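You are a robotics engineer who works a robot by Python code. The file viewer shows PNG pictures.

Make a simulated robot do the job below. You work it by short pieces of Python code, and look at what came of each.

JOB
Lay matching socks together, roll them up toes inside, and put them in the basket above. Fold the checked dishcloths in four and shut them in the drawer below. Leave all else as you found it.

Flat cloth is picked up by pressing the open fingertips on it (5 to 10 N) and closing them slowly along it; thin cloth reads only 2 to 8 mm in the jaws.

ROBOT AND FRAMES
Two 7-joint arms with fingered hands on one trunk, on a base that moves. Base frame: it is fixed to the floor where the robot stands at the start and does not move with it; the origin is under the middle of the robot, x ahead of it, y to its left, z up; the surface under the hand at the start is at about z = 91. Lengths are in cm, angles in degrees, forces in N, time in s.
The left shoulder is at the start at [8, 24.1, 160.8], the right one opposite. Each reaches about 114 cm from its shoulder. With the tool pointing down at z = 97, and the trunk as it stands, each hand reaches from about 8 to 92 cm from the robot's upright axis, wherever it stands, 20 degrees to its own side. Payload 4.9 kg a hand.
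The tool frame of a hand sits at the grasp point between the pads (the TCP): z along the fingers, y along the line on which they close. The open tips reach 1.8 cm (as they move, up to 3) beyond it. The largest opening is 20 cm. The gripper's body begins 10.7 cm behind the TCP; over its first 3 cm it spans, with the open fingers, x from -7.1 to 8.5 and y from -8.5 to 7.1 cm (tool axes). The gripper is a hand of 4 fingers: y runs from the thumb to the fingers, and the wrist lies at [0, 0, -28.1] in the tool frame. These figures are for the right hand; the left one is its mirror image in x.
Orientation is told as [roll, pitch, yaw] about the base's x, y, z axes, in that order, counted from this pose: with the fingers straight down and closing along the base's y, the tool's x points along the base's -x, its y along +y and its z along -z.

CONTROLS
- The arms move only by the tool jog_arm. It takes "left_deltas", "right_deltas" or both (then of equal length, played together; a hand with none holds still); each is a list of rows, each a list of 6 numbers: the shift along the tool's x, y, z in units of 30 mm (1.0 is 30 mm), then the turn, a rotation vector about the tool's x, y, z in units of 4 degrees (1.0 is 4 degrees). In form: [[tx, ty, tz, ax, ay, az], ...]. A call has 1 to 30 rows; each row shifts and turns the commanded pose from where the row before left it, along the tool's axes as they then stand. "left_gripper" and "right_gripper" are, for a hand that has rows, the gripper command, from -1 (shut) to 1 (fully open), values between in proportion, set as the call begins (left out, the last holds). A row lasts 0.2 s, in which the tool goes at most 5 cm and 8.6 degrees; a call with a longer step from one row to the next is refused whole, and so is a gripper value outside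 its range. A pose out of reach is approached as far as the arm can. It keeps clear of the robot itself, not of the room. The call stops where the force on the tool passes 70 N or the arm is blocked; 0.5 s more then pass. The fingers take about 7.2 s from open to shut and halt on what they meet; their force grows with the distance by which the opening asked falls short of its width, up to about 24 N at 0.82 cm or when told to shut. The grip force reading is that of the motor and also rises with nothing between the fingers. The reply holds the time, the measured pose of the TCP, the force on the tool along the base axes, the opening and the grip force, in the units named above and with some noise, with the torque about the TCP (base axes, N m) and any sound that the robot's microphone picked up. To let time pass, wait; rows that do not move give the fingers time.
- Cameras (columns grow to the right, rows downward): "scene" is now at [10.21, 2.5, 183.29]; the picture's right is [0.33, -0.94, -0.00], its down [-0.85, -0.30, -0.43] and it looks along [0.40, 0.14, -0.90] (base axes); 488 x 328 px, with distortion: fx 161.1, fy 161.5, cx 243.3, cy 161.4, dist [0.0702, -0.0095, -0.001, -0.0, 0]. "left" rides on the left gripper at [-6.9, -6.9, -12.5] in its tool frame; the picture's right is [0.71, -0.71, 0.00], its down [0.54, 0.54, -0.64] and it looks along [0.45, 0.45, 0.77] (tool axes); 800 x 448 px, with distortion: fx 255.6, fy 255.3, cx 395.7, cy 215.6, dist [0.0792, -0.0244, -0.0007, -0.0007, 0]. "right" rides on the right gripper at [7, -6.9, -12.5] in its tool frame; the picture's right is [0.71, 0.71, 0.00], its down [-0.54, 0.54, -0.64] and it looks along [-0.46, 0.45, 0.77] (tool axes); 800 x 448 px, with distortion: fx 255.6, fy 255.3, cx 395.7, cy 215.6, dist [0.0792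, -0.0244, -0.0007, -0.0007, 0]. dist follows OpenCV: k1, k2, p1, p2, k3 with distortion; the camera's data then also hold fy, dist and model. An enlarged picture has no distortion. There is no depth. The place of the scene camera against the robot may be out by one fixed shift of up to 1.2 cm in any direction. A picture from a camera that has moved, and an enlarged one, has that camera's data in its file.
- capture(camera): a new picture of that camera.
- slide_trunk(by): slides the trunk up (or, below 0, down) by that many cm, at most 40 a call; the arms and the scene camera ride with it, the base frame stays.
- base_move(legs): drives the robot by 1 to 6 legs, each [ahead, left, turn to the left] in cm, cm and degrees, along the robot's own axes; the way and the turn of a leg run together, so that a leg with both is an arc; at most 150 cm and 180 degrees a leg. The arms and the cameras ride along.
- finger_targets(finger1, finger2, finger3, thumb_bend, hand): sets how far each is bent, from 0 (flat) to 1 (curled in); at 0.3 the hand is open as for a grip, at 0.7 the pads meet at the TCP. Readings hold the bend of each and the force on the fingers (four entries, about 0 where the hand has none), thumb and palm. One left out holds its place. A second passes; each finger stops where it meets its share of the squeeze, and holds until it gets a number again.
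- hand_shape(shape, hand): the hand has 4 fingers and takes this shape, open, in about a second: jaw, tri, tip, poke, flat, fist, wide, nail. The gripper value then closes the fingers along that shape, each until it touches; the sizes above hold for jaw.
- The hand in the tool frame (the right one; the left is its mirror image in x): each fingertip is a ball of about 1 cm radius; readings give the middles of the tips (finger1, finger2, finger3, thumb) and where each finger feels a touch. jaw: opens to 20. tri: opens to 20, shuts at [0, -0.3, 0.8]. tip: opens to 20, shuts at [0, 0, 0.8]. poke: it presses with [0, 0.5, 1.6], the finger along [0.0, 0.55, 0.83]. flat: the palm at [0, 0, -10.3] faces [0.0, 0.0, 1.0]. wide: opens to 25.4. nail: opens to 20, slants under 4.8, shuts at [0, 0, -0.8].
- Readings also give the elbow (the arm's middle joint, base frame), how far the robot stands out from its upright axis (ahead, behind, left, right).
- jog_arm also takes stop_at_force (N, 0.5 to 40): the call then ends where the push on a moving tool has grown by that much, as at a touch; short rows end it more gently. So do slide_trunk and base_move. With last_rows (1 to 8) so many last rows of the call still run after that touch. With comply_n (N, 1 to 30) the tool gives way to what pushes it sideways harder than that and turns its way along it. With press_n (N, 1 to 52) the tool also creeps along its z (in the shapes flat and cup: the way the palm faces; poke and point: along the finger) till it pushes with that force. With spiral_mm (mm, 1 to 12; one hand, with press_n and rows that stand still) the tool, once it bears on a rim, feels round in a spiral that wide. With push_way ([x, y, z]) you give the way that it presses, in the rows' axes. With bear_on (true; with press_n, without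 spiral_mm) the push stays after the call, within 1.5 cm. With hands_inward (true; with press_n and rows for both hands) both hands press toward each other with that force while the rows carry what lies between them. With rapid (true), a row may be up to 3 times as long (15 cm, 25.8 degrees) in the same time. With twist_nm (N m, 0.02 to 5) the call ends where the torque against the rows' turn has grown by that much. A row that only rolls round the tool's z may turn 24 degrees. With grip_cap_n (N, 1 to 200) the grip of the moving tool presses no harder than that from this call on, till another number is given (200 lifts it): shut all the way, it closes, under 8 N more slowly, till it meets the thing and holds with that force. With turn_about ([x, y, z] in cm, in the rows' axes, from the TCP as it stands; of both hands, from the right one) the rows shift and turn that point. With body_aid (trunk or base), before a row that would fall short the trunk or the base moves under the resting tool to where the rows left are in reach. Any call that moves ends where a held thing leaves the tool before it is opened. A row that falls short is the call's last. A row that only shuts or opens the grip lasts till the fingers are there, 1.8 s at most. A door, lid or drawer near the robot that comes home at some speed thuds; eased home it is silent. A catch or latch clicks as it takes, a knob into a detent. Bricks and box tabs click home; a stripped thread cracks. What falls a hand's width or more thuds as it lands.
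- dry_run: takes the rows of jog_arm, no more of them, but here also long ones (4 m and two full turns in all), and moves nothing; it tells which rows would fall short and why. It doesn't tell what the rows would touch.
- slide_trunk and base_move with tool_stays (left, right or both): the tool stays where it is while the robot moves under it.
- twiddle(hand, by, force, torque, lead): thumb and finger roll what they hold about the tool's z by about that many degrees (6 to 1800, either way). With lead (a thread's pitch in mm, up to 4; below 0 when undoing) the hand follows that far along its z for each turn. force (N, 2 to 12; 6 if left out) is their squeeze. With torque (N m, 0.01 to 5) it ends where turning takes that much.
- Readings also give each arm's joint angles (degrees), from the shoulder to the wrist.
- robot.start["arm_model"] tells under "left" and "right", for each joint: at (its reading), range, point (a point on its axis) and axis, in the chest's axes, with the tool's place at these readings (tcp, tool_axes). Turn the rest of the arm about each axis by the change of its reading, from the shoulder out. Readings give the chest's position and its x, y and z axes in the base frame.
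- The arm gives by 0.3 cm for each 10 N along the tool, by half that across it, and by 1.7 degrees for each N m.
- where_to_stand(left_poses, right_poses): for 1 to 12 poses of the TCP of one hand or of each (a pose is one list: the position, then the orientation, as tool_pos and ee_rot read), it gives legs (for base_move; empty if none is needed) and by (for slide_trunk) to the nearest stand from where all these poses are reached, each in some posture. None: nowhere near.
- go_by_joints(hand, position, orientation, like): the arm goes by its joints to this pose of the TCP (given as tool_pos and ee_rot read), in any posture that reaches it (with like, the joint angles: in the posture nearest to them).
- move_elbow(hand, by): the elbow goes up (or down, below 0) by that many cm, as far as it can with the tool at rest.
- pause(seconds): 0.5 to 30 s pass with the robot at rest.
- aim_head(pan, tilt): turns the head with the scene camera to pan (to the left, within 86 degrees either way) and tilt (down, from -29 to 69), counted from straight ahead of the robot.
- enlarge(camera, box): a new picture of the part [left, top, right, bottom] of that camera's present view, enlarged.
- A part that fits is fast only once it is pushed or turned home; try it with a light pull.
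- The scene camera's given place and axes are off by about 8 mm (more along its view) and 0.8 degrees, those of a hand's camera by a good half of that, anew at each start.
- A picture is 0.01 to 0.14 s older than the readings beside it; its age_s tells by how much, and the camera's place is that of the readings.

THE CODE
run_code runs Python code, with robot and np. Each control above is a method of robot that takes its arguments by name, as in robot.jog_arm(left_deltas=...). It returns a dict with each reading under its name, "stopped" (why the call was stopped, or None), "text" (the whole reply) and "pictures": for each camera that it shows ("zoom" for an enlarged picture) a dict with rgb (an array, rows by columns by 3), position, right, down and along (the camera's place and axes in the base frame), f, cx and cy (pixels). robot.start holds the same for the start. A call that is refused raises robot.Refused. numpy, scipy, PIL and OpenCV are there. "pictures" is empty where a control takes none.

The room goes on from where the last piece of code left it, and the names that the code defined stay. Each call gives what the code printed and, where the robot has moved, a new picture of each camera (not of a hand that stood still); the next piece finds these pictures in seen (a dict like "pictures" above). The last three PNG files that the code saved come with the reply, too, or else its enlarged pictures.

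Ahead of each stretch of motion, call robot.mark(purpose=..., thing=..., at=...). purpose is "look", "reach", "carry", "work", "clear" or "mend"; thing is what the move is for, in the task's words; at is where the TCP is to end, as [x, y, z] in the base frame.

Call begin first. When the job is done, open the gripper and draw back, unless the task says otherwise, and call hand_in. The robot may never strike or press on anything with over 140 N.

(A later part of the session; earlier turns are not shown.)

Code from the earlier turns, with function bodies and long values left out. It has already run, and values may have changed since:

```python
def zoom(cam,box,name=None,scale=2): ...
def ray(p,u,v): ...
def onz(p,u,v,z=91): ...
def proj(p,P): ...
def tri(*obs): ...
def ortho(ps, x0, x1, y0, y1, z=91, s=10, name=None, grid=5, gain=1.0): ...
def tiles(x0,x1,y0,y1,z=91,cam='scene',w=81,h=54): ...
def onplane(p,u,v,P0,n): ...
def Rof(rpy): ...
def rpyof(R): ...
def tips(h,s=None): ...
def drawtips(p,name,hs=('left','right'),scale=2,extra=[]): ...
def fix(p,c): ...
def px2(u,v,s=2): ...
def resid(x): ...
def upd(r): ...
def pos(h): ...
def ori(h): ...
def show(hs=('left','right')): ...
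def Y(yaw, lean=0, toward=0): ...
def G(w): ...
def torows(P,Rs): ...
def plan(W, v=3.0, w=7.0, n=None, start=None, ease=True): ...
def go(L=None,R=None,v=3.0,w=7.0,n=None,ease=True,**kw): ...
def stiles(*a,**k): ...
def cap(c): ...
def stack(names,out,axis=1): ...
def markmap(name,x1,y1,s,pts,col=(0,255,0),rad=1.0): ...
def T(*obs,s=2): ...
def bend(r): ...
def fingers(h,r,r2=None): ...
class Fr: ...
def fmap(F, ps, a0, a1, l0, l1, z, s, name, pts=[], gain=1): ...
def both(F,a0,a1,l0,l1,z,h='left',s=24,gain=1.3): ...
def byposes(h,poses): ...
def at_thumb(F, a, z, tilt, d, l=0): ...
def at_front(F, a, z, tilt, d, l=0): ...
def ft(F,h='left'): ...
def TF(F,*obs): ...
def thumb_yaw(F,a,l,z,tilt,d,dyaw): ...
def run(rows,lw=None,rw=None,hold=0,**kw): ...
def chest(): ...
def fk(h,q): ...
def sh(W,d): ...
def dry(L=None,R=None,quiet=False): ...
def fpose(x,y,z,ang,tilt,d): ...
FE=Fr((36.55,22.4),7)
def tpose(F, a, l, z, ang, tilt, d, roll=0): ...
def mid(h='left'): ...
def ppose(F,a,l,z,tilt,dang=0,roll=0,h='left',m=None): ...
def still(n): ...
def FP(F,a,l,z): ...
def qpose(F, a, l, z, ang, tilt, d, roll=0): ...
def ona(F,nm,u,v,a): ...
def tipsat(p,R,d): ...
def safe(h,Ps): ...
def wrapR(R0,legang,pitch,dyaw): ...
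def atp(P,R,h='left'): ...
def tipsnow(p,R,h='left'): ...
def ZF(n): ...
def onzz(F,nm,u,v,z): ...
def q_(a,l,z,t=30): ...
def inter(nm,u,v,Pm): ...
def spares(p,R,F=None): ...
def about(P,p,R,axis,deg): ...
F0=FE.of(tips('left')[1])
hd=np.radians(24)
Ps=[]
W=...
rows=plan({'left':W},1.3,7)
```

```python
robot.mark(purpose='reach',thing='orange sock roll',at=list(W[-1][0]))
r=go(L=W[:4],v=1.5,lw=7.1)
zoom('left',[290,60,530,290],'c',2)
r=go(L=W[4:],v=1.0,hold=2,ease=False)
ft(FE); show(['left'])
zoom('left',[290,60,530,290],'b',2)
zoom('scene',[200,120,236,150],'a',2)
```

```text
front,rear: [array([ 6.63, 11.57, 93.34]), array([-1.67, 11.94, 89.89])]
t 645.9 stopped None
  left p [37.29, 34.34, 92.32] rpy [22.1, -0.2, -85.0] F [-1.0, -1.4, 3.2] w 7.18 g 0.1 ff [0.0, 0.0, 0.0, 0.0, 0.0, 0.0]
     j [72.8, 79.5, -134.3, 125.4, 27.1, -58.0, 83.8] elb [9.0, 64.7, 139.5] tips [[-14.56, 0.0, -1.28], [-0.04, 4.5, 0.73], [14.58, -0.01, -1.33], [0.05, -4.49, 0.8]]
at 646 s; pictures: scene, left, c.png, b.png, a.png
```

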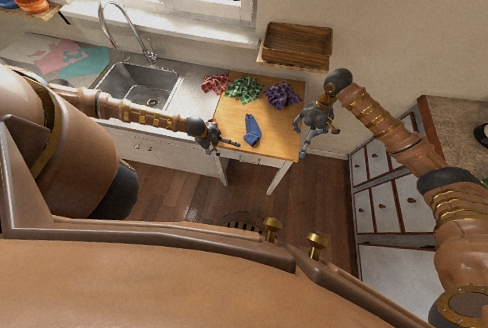

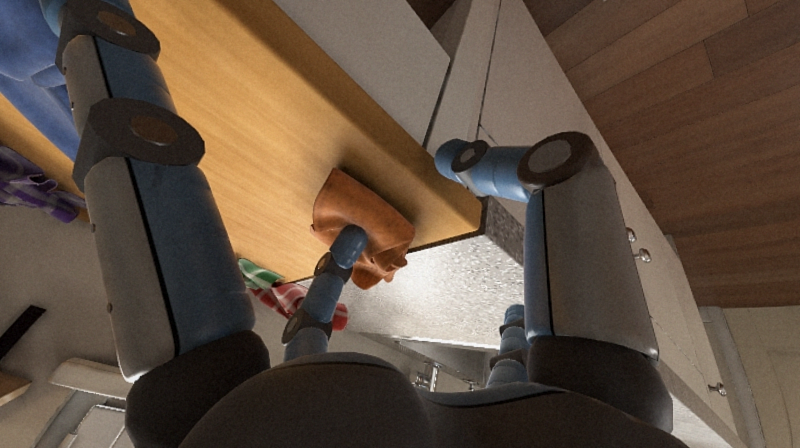

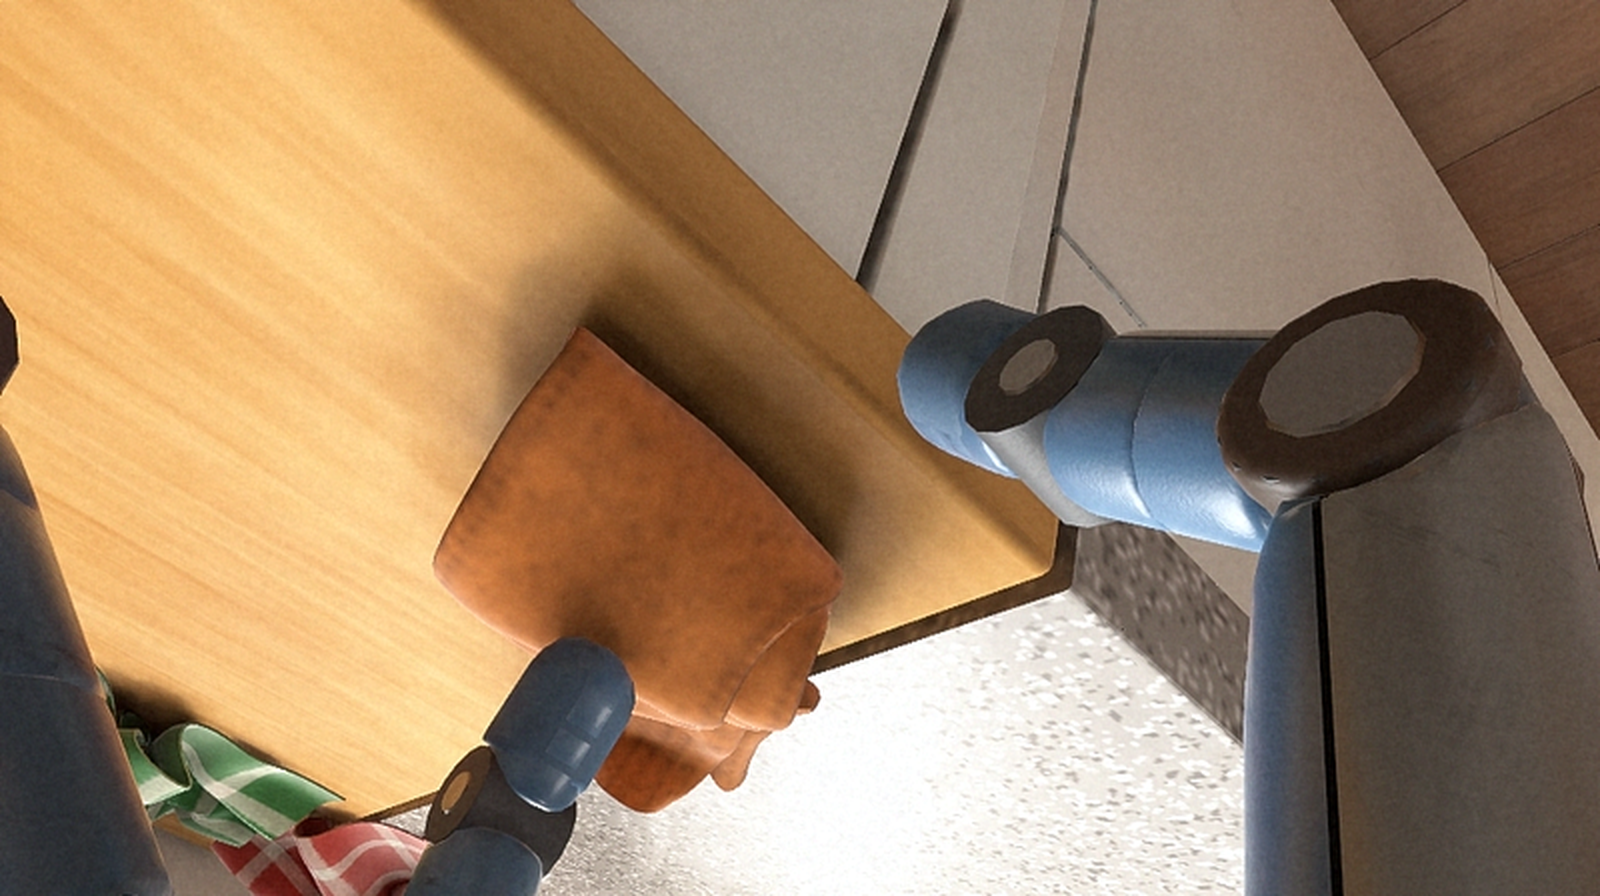

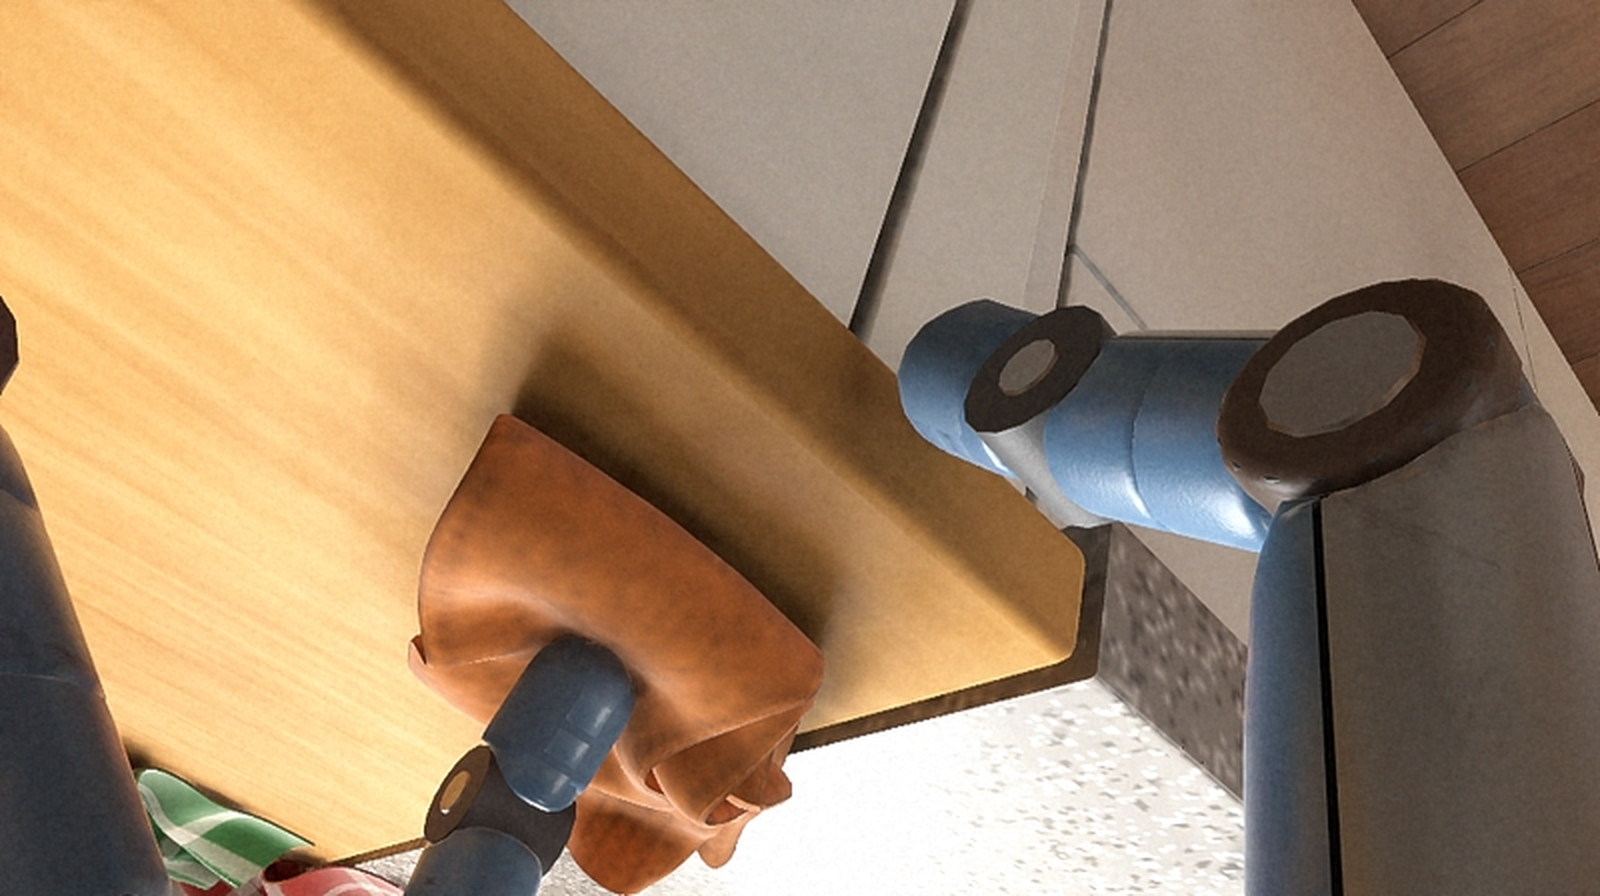

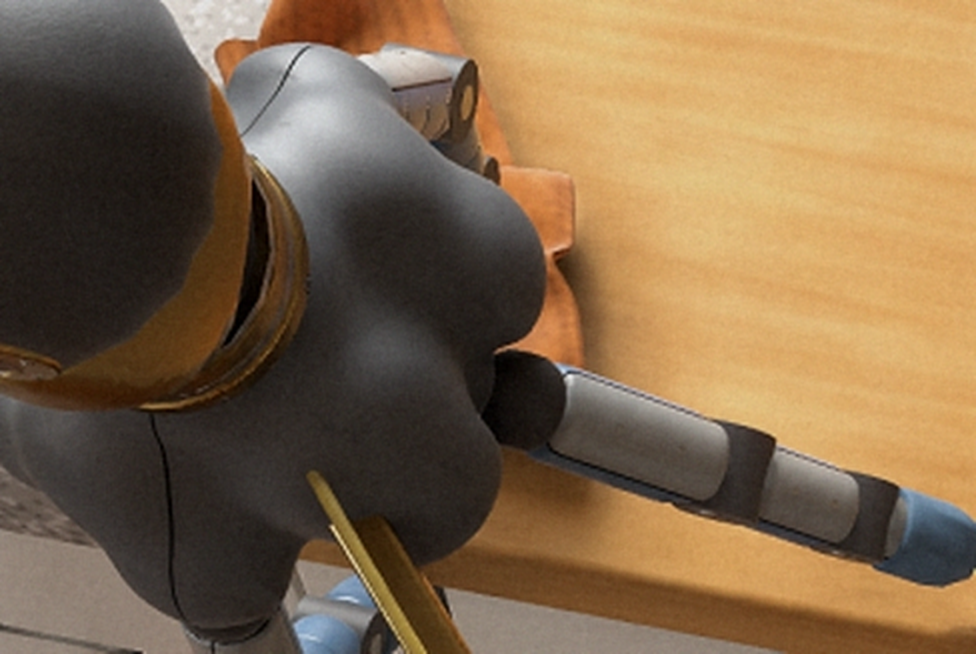

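```python
print([np.round(onzz(FE,'b',u,v,92.0),1) for u,v in ((503,415),(690,535),(822,660))])
seq=[(6.25,8.45,-22.5),(5.5,7.9,-23.5),(4.7,7.35,-25),(3.9,6.8,-27),(3.1,6.25,-30),(2.3,5.7,-33),(1.6,5.15,-37),(1.05,5.1,-40),(0.8,5.1,-42)]
Ps=[qpose(FE,a,11.55-0.04*i,93.2,5-0.45*i,t,d,0) for i,(a,d,t) in enumerate(seq)]
if dry(L=Ps):
    robot.mark(purpose='work',thing='orange sock roll',at=list(Ps[-1][0]))
    r=run(safe('left',Ps),lw=3.2,hold=1)
    ft(FE); show(['left'])
    zoom('left',[290,60,530,290],'b',2)
    zoom('scene',[200,120,236,150],'a',2)
```

```text
[array([ 3.1,  7.6, 92. ]), array([ 2.7, 10.9, 92. ]), array([ 3.3, 14.5, 92. ])]
every row is in reach
max step 0.5269590219000937 4.025222695271701
front,rear: [array([ 0.91, 11.28, 93.14]), array([-2.96, 11.59, 89.82])]
t 648.4 stopped None
  left p [33.56, 33.59, 92.06] rpy [41.9, 0.2, -88.6] F [0.0, -0.4, 0.7] w 3.27 g 0.1 ff [0.0, 0.0, 0.1, 0.0, 0.0, 0.0]
     j [89.1, 70.3, -146.9, 130.2, -12.7, -57.3, 88.0] elb [-3.8, 65.0, 132.1] tips [[-14.32, 0.0, -1.11], [0.06, 2.6, 0.88], [14.25, 0.01, -0.96], [-0.02, -2.51, 0.76]]
at 648 s; pictures: scene, left, b.png, a.png
```

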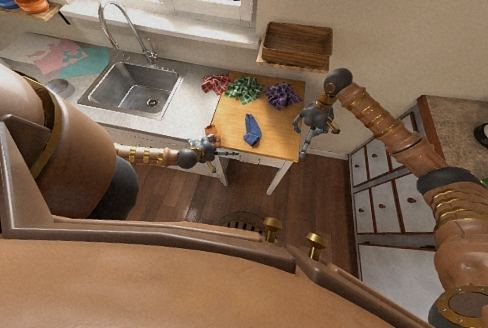

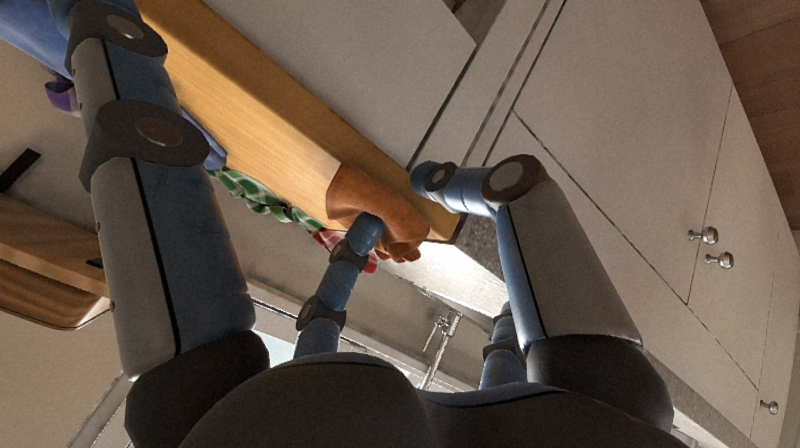

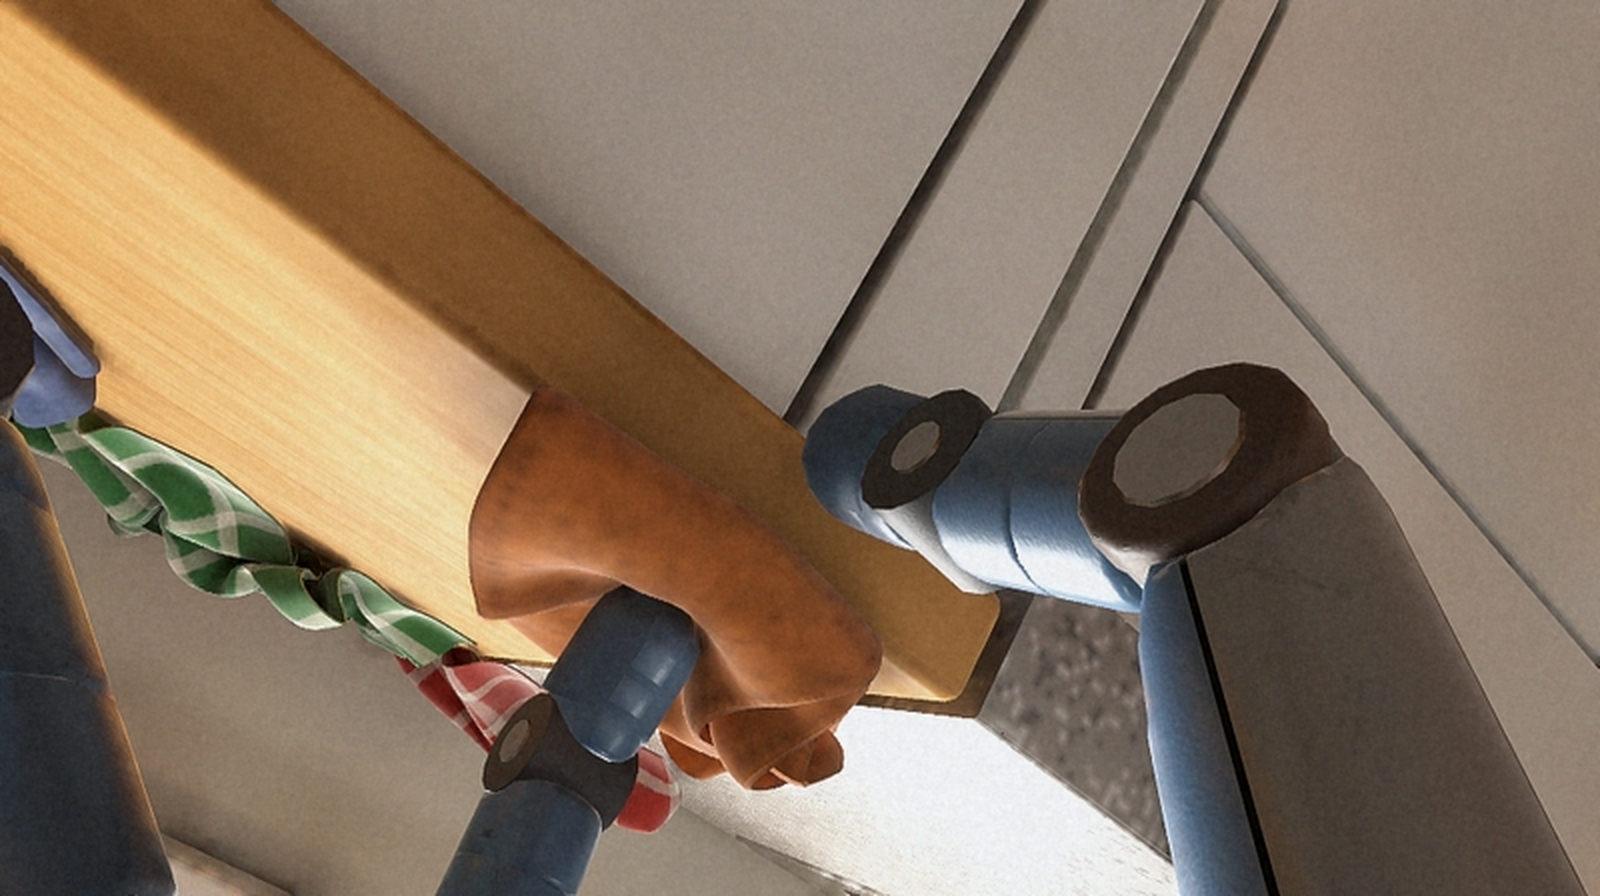

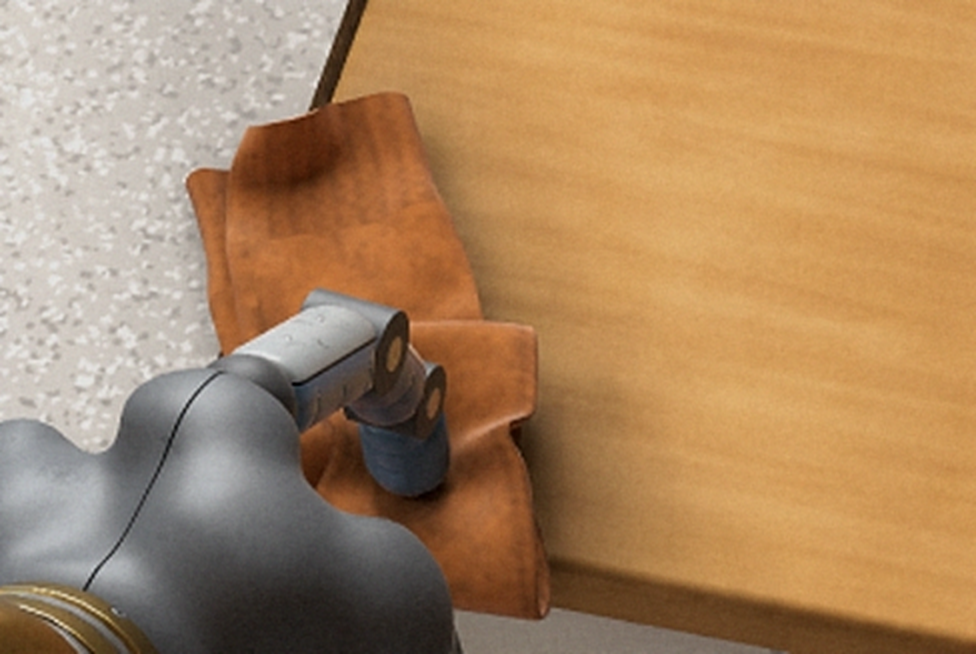

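```python
print('fold R',TF(FE,('b',541,388),('a',542,617)))
print('fold mid',[np.round(ona(FE,'b',750,520,a),1) for a in (-1,-1.5,-2,-2.5)])
fmap(FE,stiles(30,60,20,50),-6,20,2,24,92.4,30,'o2',tips('left'),1.3)
```

```text
fold R (array([-1.95,  7.06, 91.66]), [0.33, 0.33])
fold mid [array([-1. , 11.4, 91.1]), array([-1.5, 11.2, 91.3]), array([-2. , 11. , 91.5]), array([-2.5, 10.8, 91.6])]
at 648 s; pictures: o2.png
```

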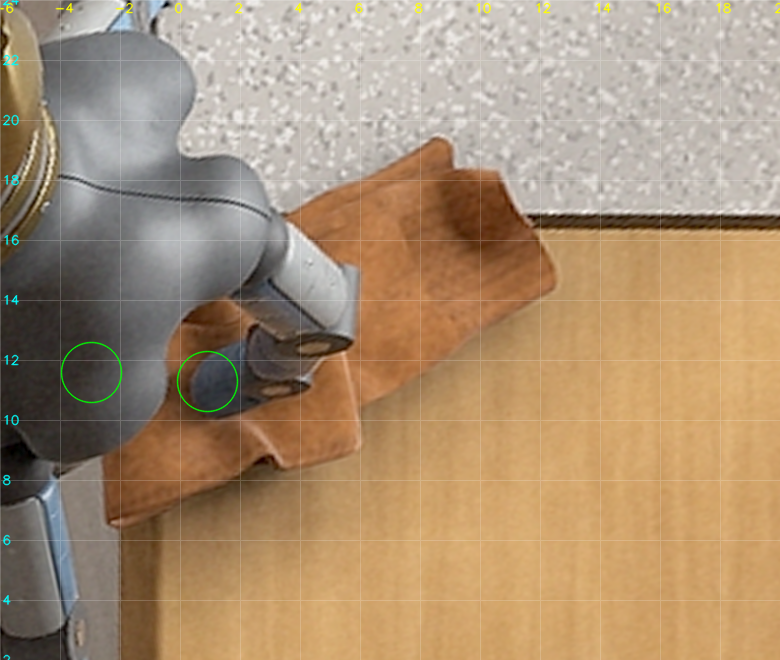

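```python
Ps=[]
for i in range(1,5):
    m=np.array([0,2.6-0.27*i,0.85-0.06*i])
    Ps.append(ppose(FE,0.95+0.05*i,11.25,93.12,-42.5,-5.6,0,m=m))
Ps+= [ppose(FE,1.15,11.25,93.3,-36,-5,0,m=np.array([0,1.4,0.6])),ppose(FE,1.2,11.25,93.6,-29,-4,0,m=np.array([0,1.4,0.6]))]
if dry(L=Ps):
    robot.mark(purpose='reach',thing='orange sock roll',at=list(Ps[-1][0]))
    r=run(safe('left',Ps),lw=0.9); ft(FE)
    r=upd(robot.finger_targets(hand='left',finger1=0,finger3=0,finger2=0.725,thumb_bend=0.73))
    ft(FE); show(['left'])
    zoom('left',[290,60,530,290],'b',2)
    zoom('scene',[200,120,236,150],'a',2)
```

```text
every row is in reach
max step 0.48444406712510074 7.070979835191201
front,rear: [array([ 1.13, 11.3 , 93.55]), array([-1.17, 11.38, 92.2 ])]
front,rear: [array([ 1.56, 11.18, 93.48]), array([-0.67, 11.3 , 92.18])]
t 652.3 stopped None
  left p [34.9, 33.59, 93.43] rpy [29.1, -0.3, -86.8] F [-0.3, -0.3, 1.1] w 11.06 g 0.0 ff [0.0, 0.1, 0.0, 0.0, 0.0, 0.0]
     j [78.9, 77.0, -138.3, 130.9, 12.9, -60.0, 85.9] elb [4.3, 65.6, 137.4] tips [[-12.51, 0.05, 0.09], [-0.01, 1.63, 0.85], [12.78, 0.0, -0.11], [-0.03, -0.95, 0.9]]
at 652 s; pictures: scene, left, b.png, a.png
```

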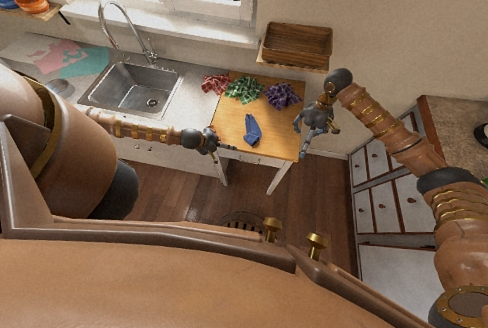

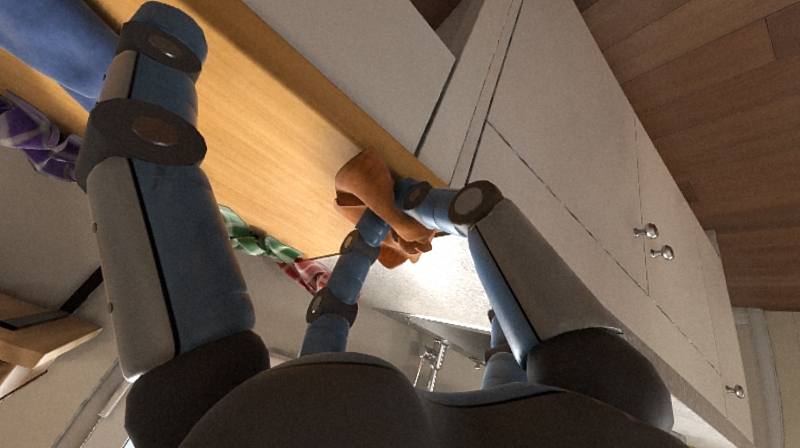

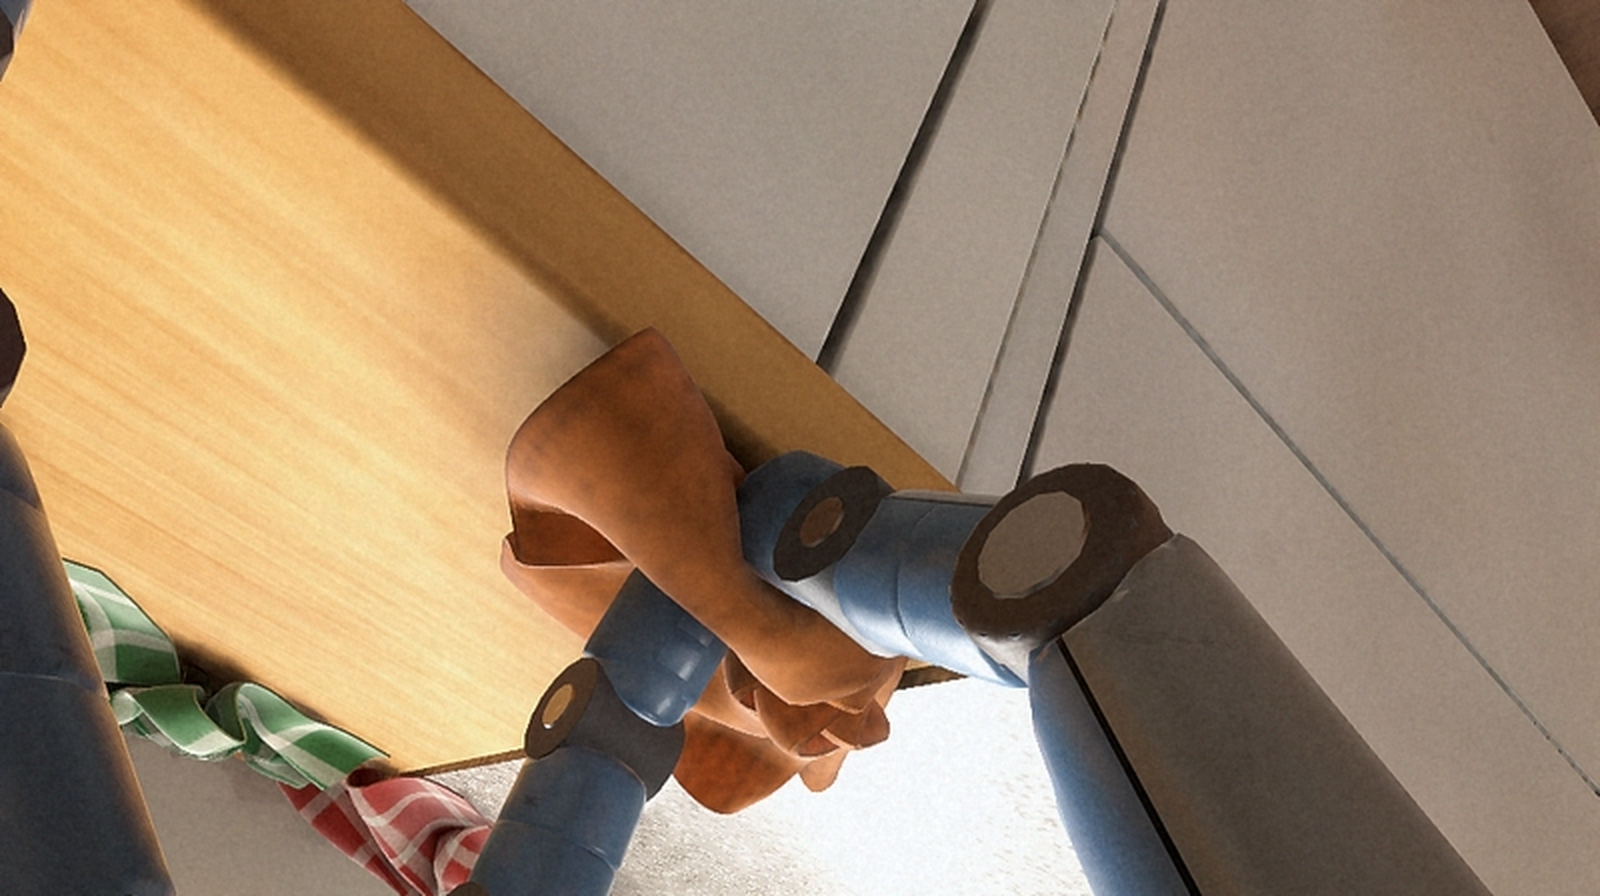

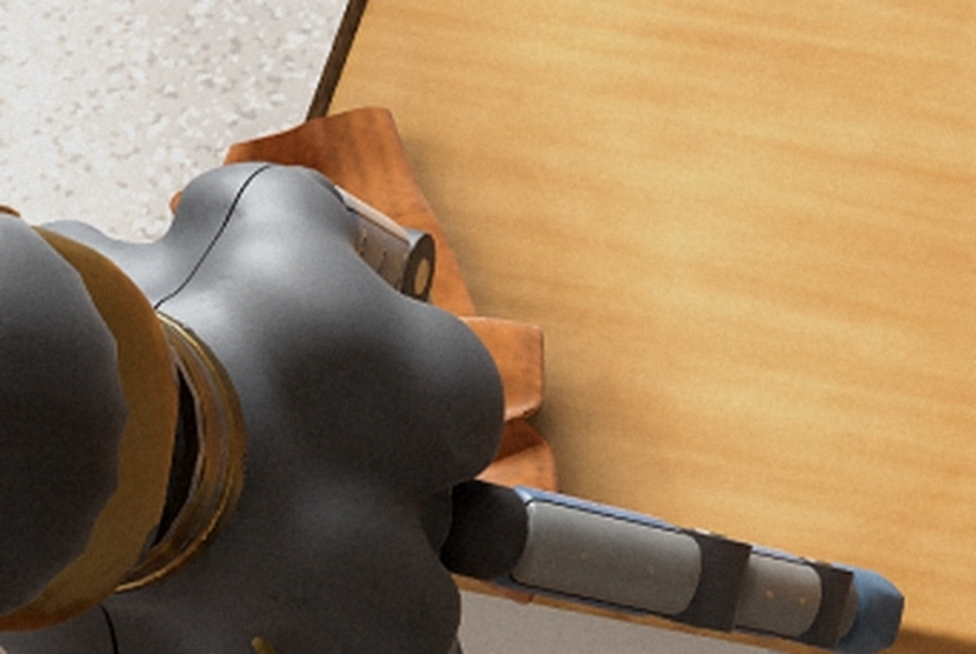

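```python
seqD=[(0.8,11.3,93.6,-23,-2,0),(1.4,11.45,94.4,-16,1,-1),(2.2,11.7,95.2,-9,4,-1),(3.1,12.0,95.8,-2,7,-2),(4.1,12.35,96.2,5,10,-2),(5.1,12.75,96.4,12,13,-2),(6.1,13.15,96.4,19,16,-2),(7.1,13.6,96.3,26,19,-2),(8.0,14.0,96.0,33,21,-2),(8.8,14.4,95.6,39,23,-2),(9.5,14.8,95.2,44,24,-2),(10.2,15.15,94.8,44,25,-2),(10.7,15.4,94.5,44,25,-2)]
Ps=[ppose(FE,a,l,z,t,da,ro) for a,l,z,t,da,ro in seqD]
if dry(L=Ps):
    robot.mark(purpose='work',thing='orange sock roll',at=list(Ps[-1][0]))
    r=run(safe('left',Ps[:9]))
    ft(FE); show(['left'])
    zoom('left',[290,60,530,290],'b',2)
    zoom('scene',[200,120,236,150],'a',2)
```

```text
every row is in reach
max step 1.2641667446081386 7.656422878568503
front,rear: [array([ 9.02, 14.37, 95.3 ]), array([ 7.11, 13.78, 96.8 ])]
t 654.7 stopped None
  left p [42.92, 37.39, 96.9] rpy [-32.9, -1.8, -62.0] F [-0.3, -2.4, 2.0] w 12.71 g 0.1 ff [0.0, 0.0, 0.0, 0.0, 0.0, 0.0]
     j [55.1, 79.7, -116.8, 78.2, 112.0, -81.8, 45.5] elb [21.3, 57.8, 140.6] tips [[-14.12, 0.01, -1.15], [-0.01, 1.63, 0.85], [13.99, 0.06, -0.95], [0.08, -0.86, 0.67]]
at 655 s; pictures: scene, left, b.png, a.png
```

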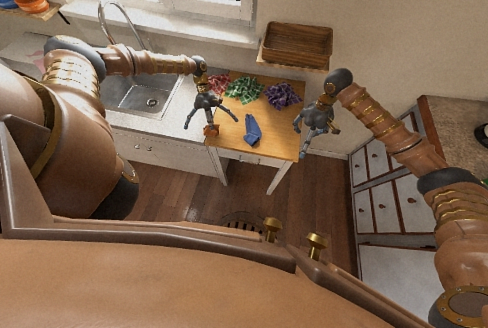

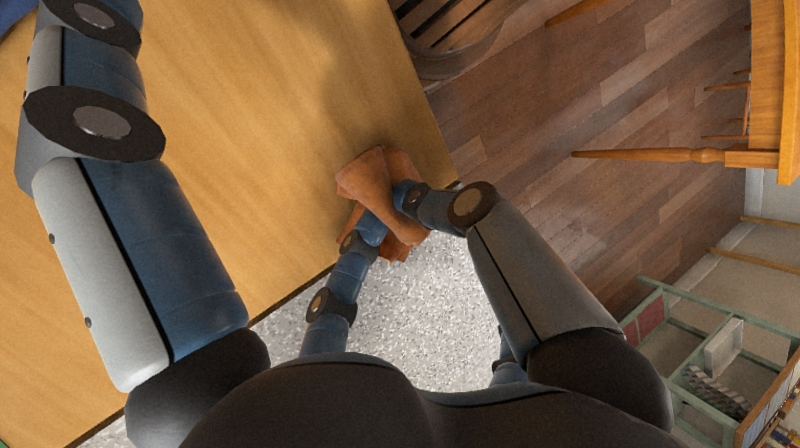

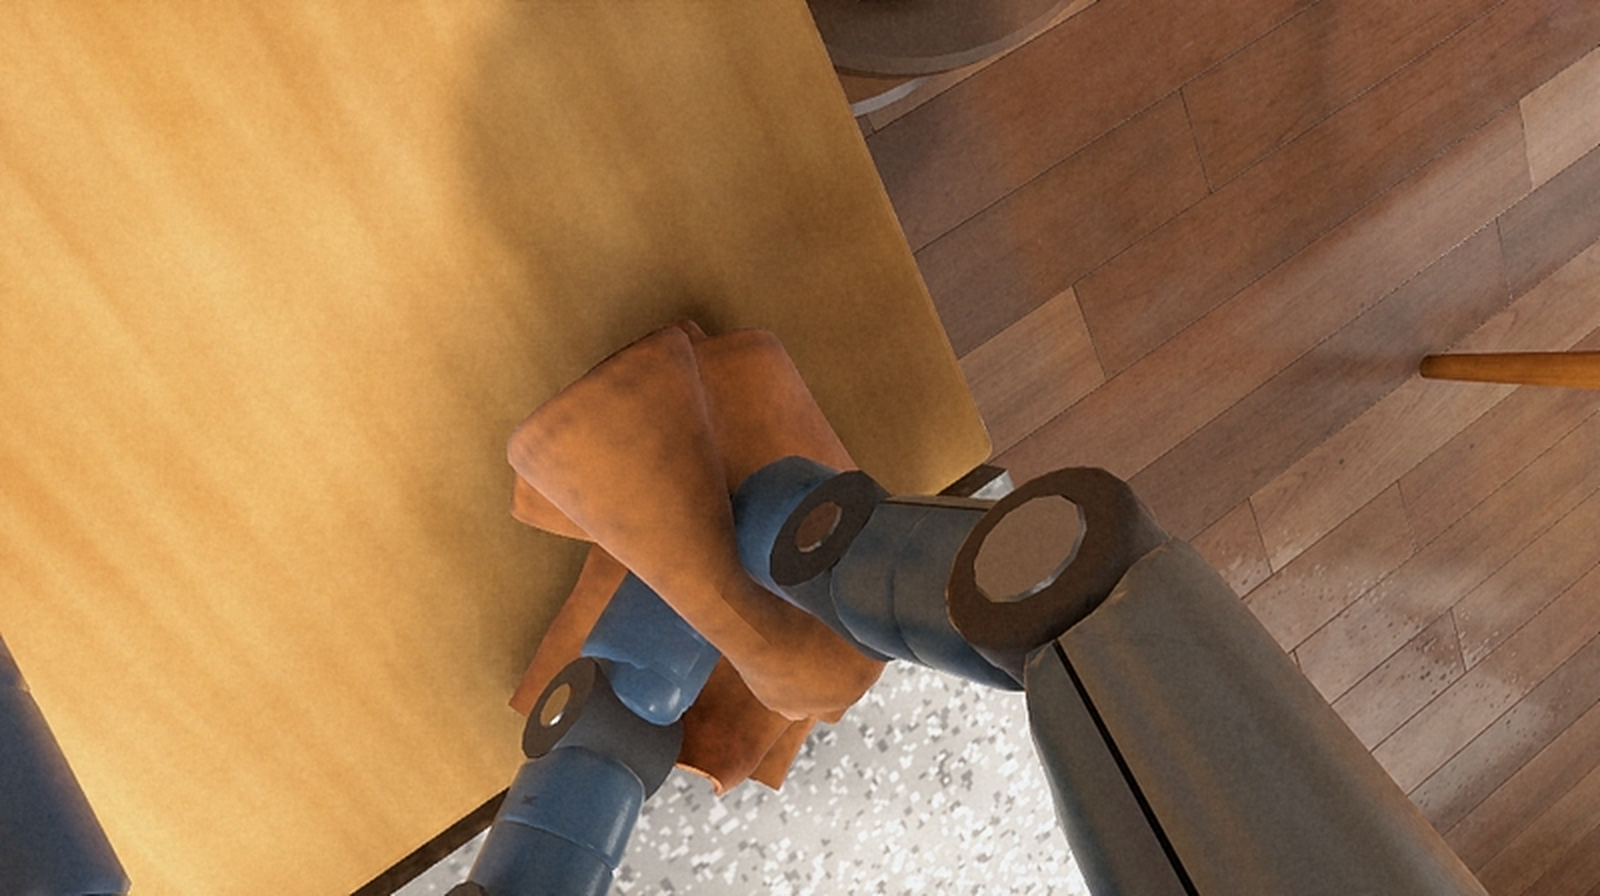

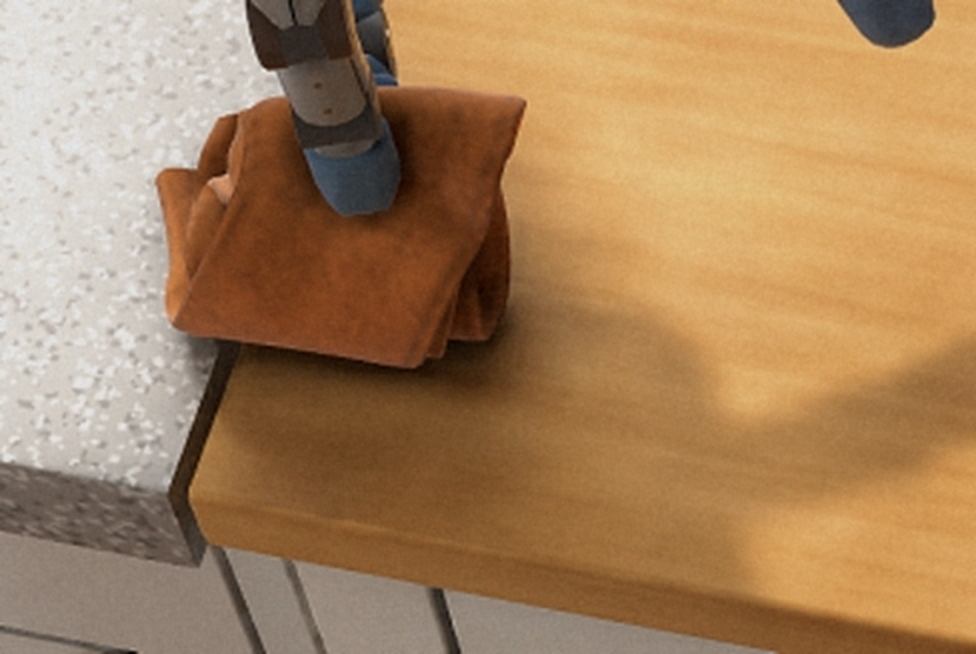

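```python
seq=[(8.6,14.45,95.7,39,24,-2),(9.1,14.95,95.3,44,26,-2),(9.5,15.4,94.9,45,28,-2),(9.8,15.8,94.6,45,29,-2)]
Ps=[ppose(FE,a,l,z,t,da,ro) for a,l,z,t,da,ro in seq]
if dry(L=Ps):
    r=run(safe('left',Ps))
    ft(FE); show(['left'])
    zoom('left',[290,60,530,290],'b',2)
    zoom('scene',[200,120,236,150],'a',2)
```

```text
every row is in reach
max step 0.8830444914652522 6.710289060720316
front,rear: [array([10.65, 16.16, 93.55]), array([ 9.18, 15.5 , 95.37])]
t 656.0 stopped None
  left p [44.66, 39.48, 95.3] rpy [-44.9, -2.2, -54.3] F [-1.3, -0.4, 2.3] w 12.71 g 0.0 ff [0.1, 0.1, 0.0, 0.0, 0.0, 0.0]
     j [49.6, 73.0, -114.0, 55.8, 120.2, -93.7, 37.4] elb [23.6, 53.8, 135.8] tips [[-14.12, 0.01, -1.15], [-0.01, 1.63, 0.85], [13.99, 0.06, -0.95], [0.05, -0.8, 0.69]]
at 656 s; pictures: scene, left, b.png, a.png
```

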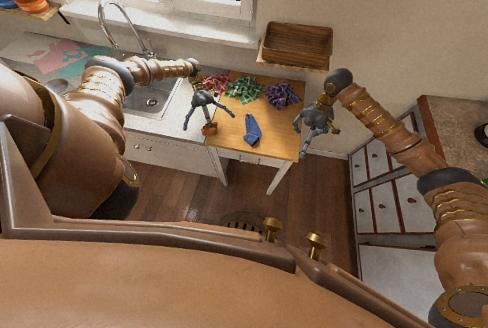

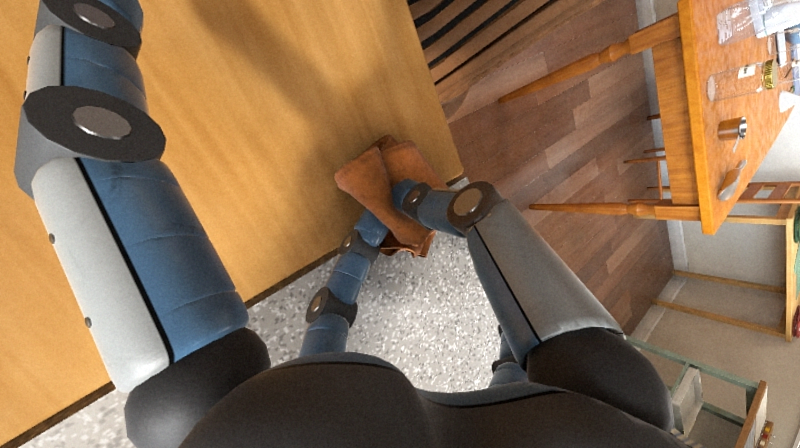

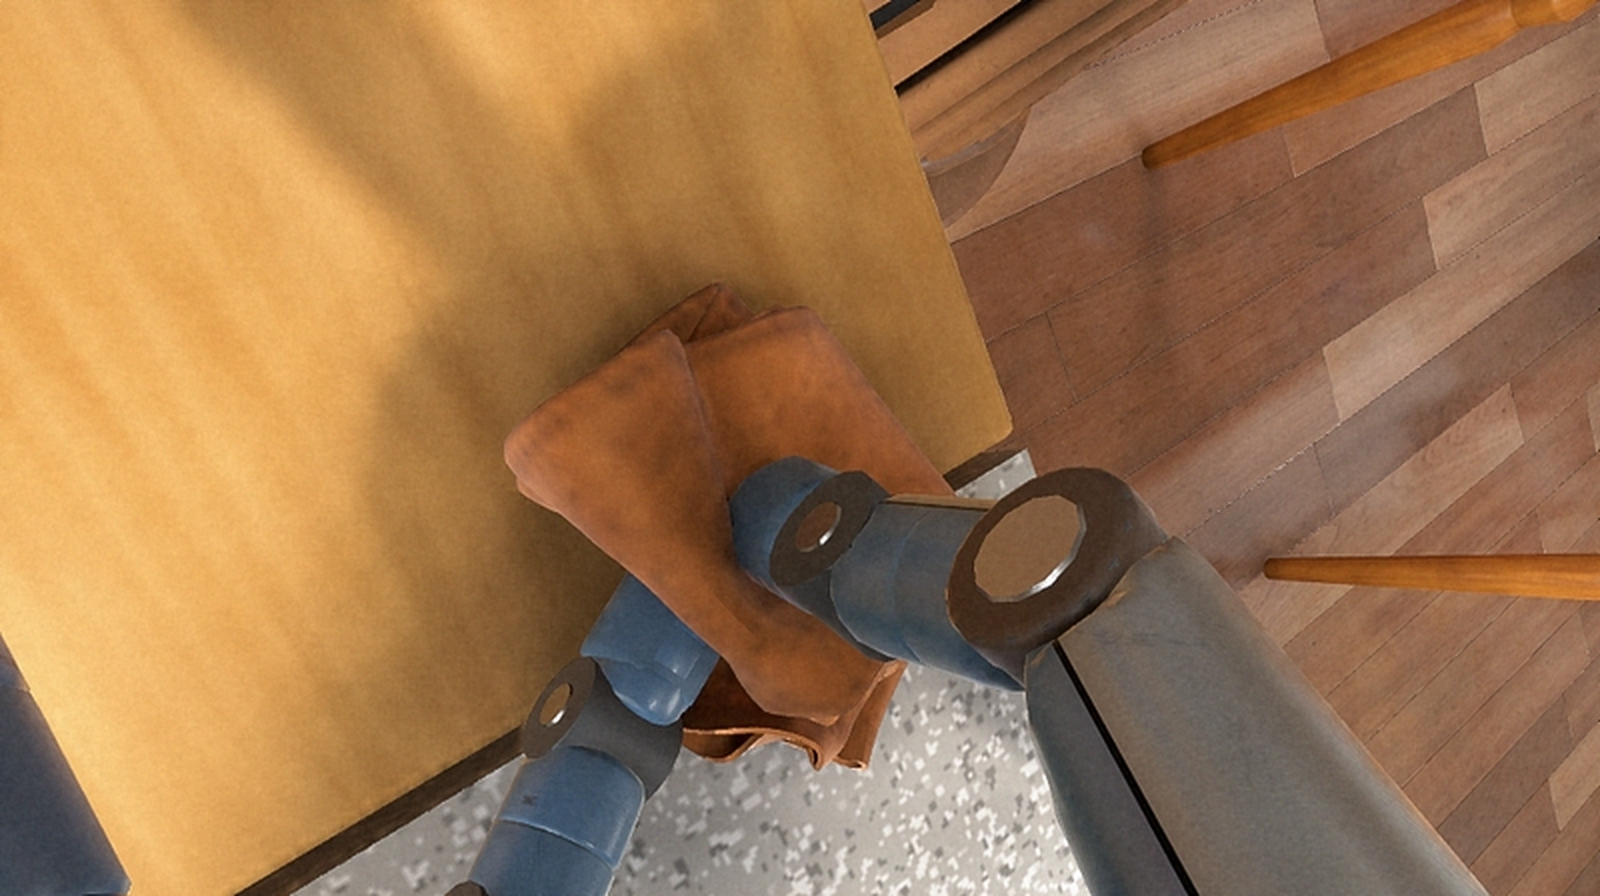

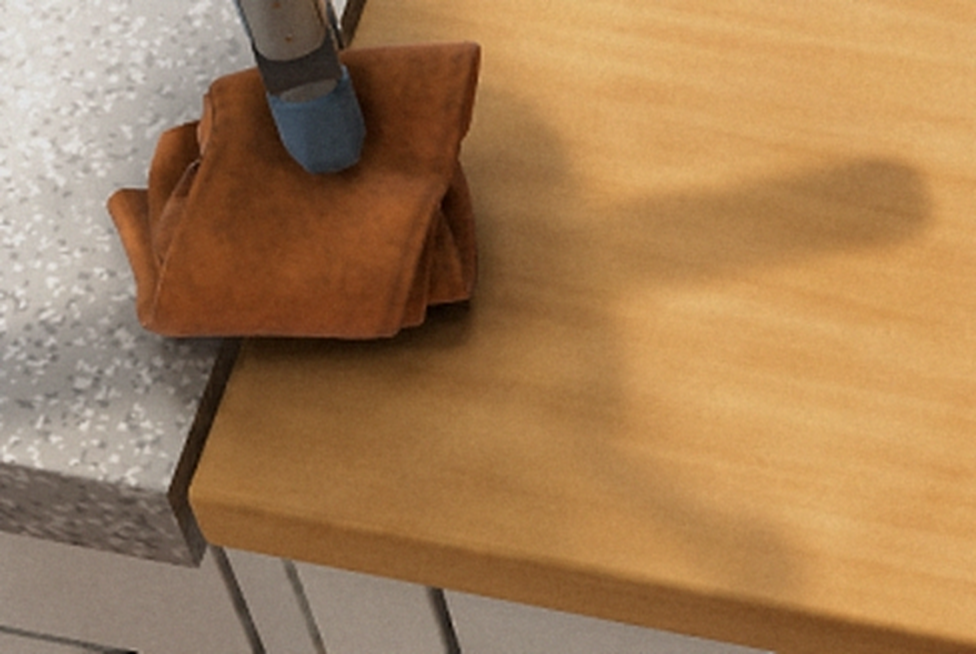

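```python
F0=FE.of(tips('left')[1]); hd=np.radians(30)
Ps=[]
for i in range(1,10):
    s=max(0,0.45*(i-1.5)); 
    m=np.array([0,min(max(1.63,0.9+0.27*i),3.0),0.85])
    Ps.append(ppose(FE,F0[0]+s*np.cos(hd),F0[1]+s*np.sin(hd),93.6+0.07*i,45-max(0,i-2)*4.5,29,-2,m=m))
if dry(L=Ps):
    robot.mark(purpose='clear',thing='orange sock roll',at=list(Ps[-1][0]))
    r=run(safe('left',Ps),lw=4.1,hold=1)
    ft(FE); show(['left'])
    zoom('left',[300,30,540,260],'b',2)
    zoom('scene',[196,118,232,148],'a',2)
```

```text
every row is in reach
max step 0.3502872811396893 4.500000000000004
front,rear: [array([13.58, 17.91, 94.44]), array([ 8.31, 15.08, 95.9 ])]
t 659.0 stopped None
  left p [45.52, 40.19, 95.88] rpy [-13.7, -2.1, -53.9] F [-0.2, 0.0, 1.9] w 4.16 g 0.0 ff [0.1, 0.1, 0.1, 0.0, 0.0, 0.1]
     j [61.0, 84.9, -120.3, 91.6, 98.2, -63.4, 62.6] elb [18.0, 61.1, 144.6] tips [[-14.52, -0.04, -1.34], [0.01, 3.11, 0.72], [14.45, 0.04, -1.08], [0.04, -3.05, 0.72]]
at 659 s; pictures: scene, left, b.png, a.png
```

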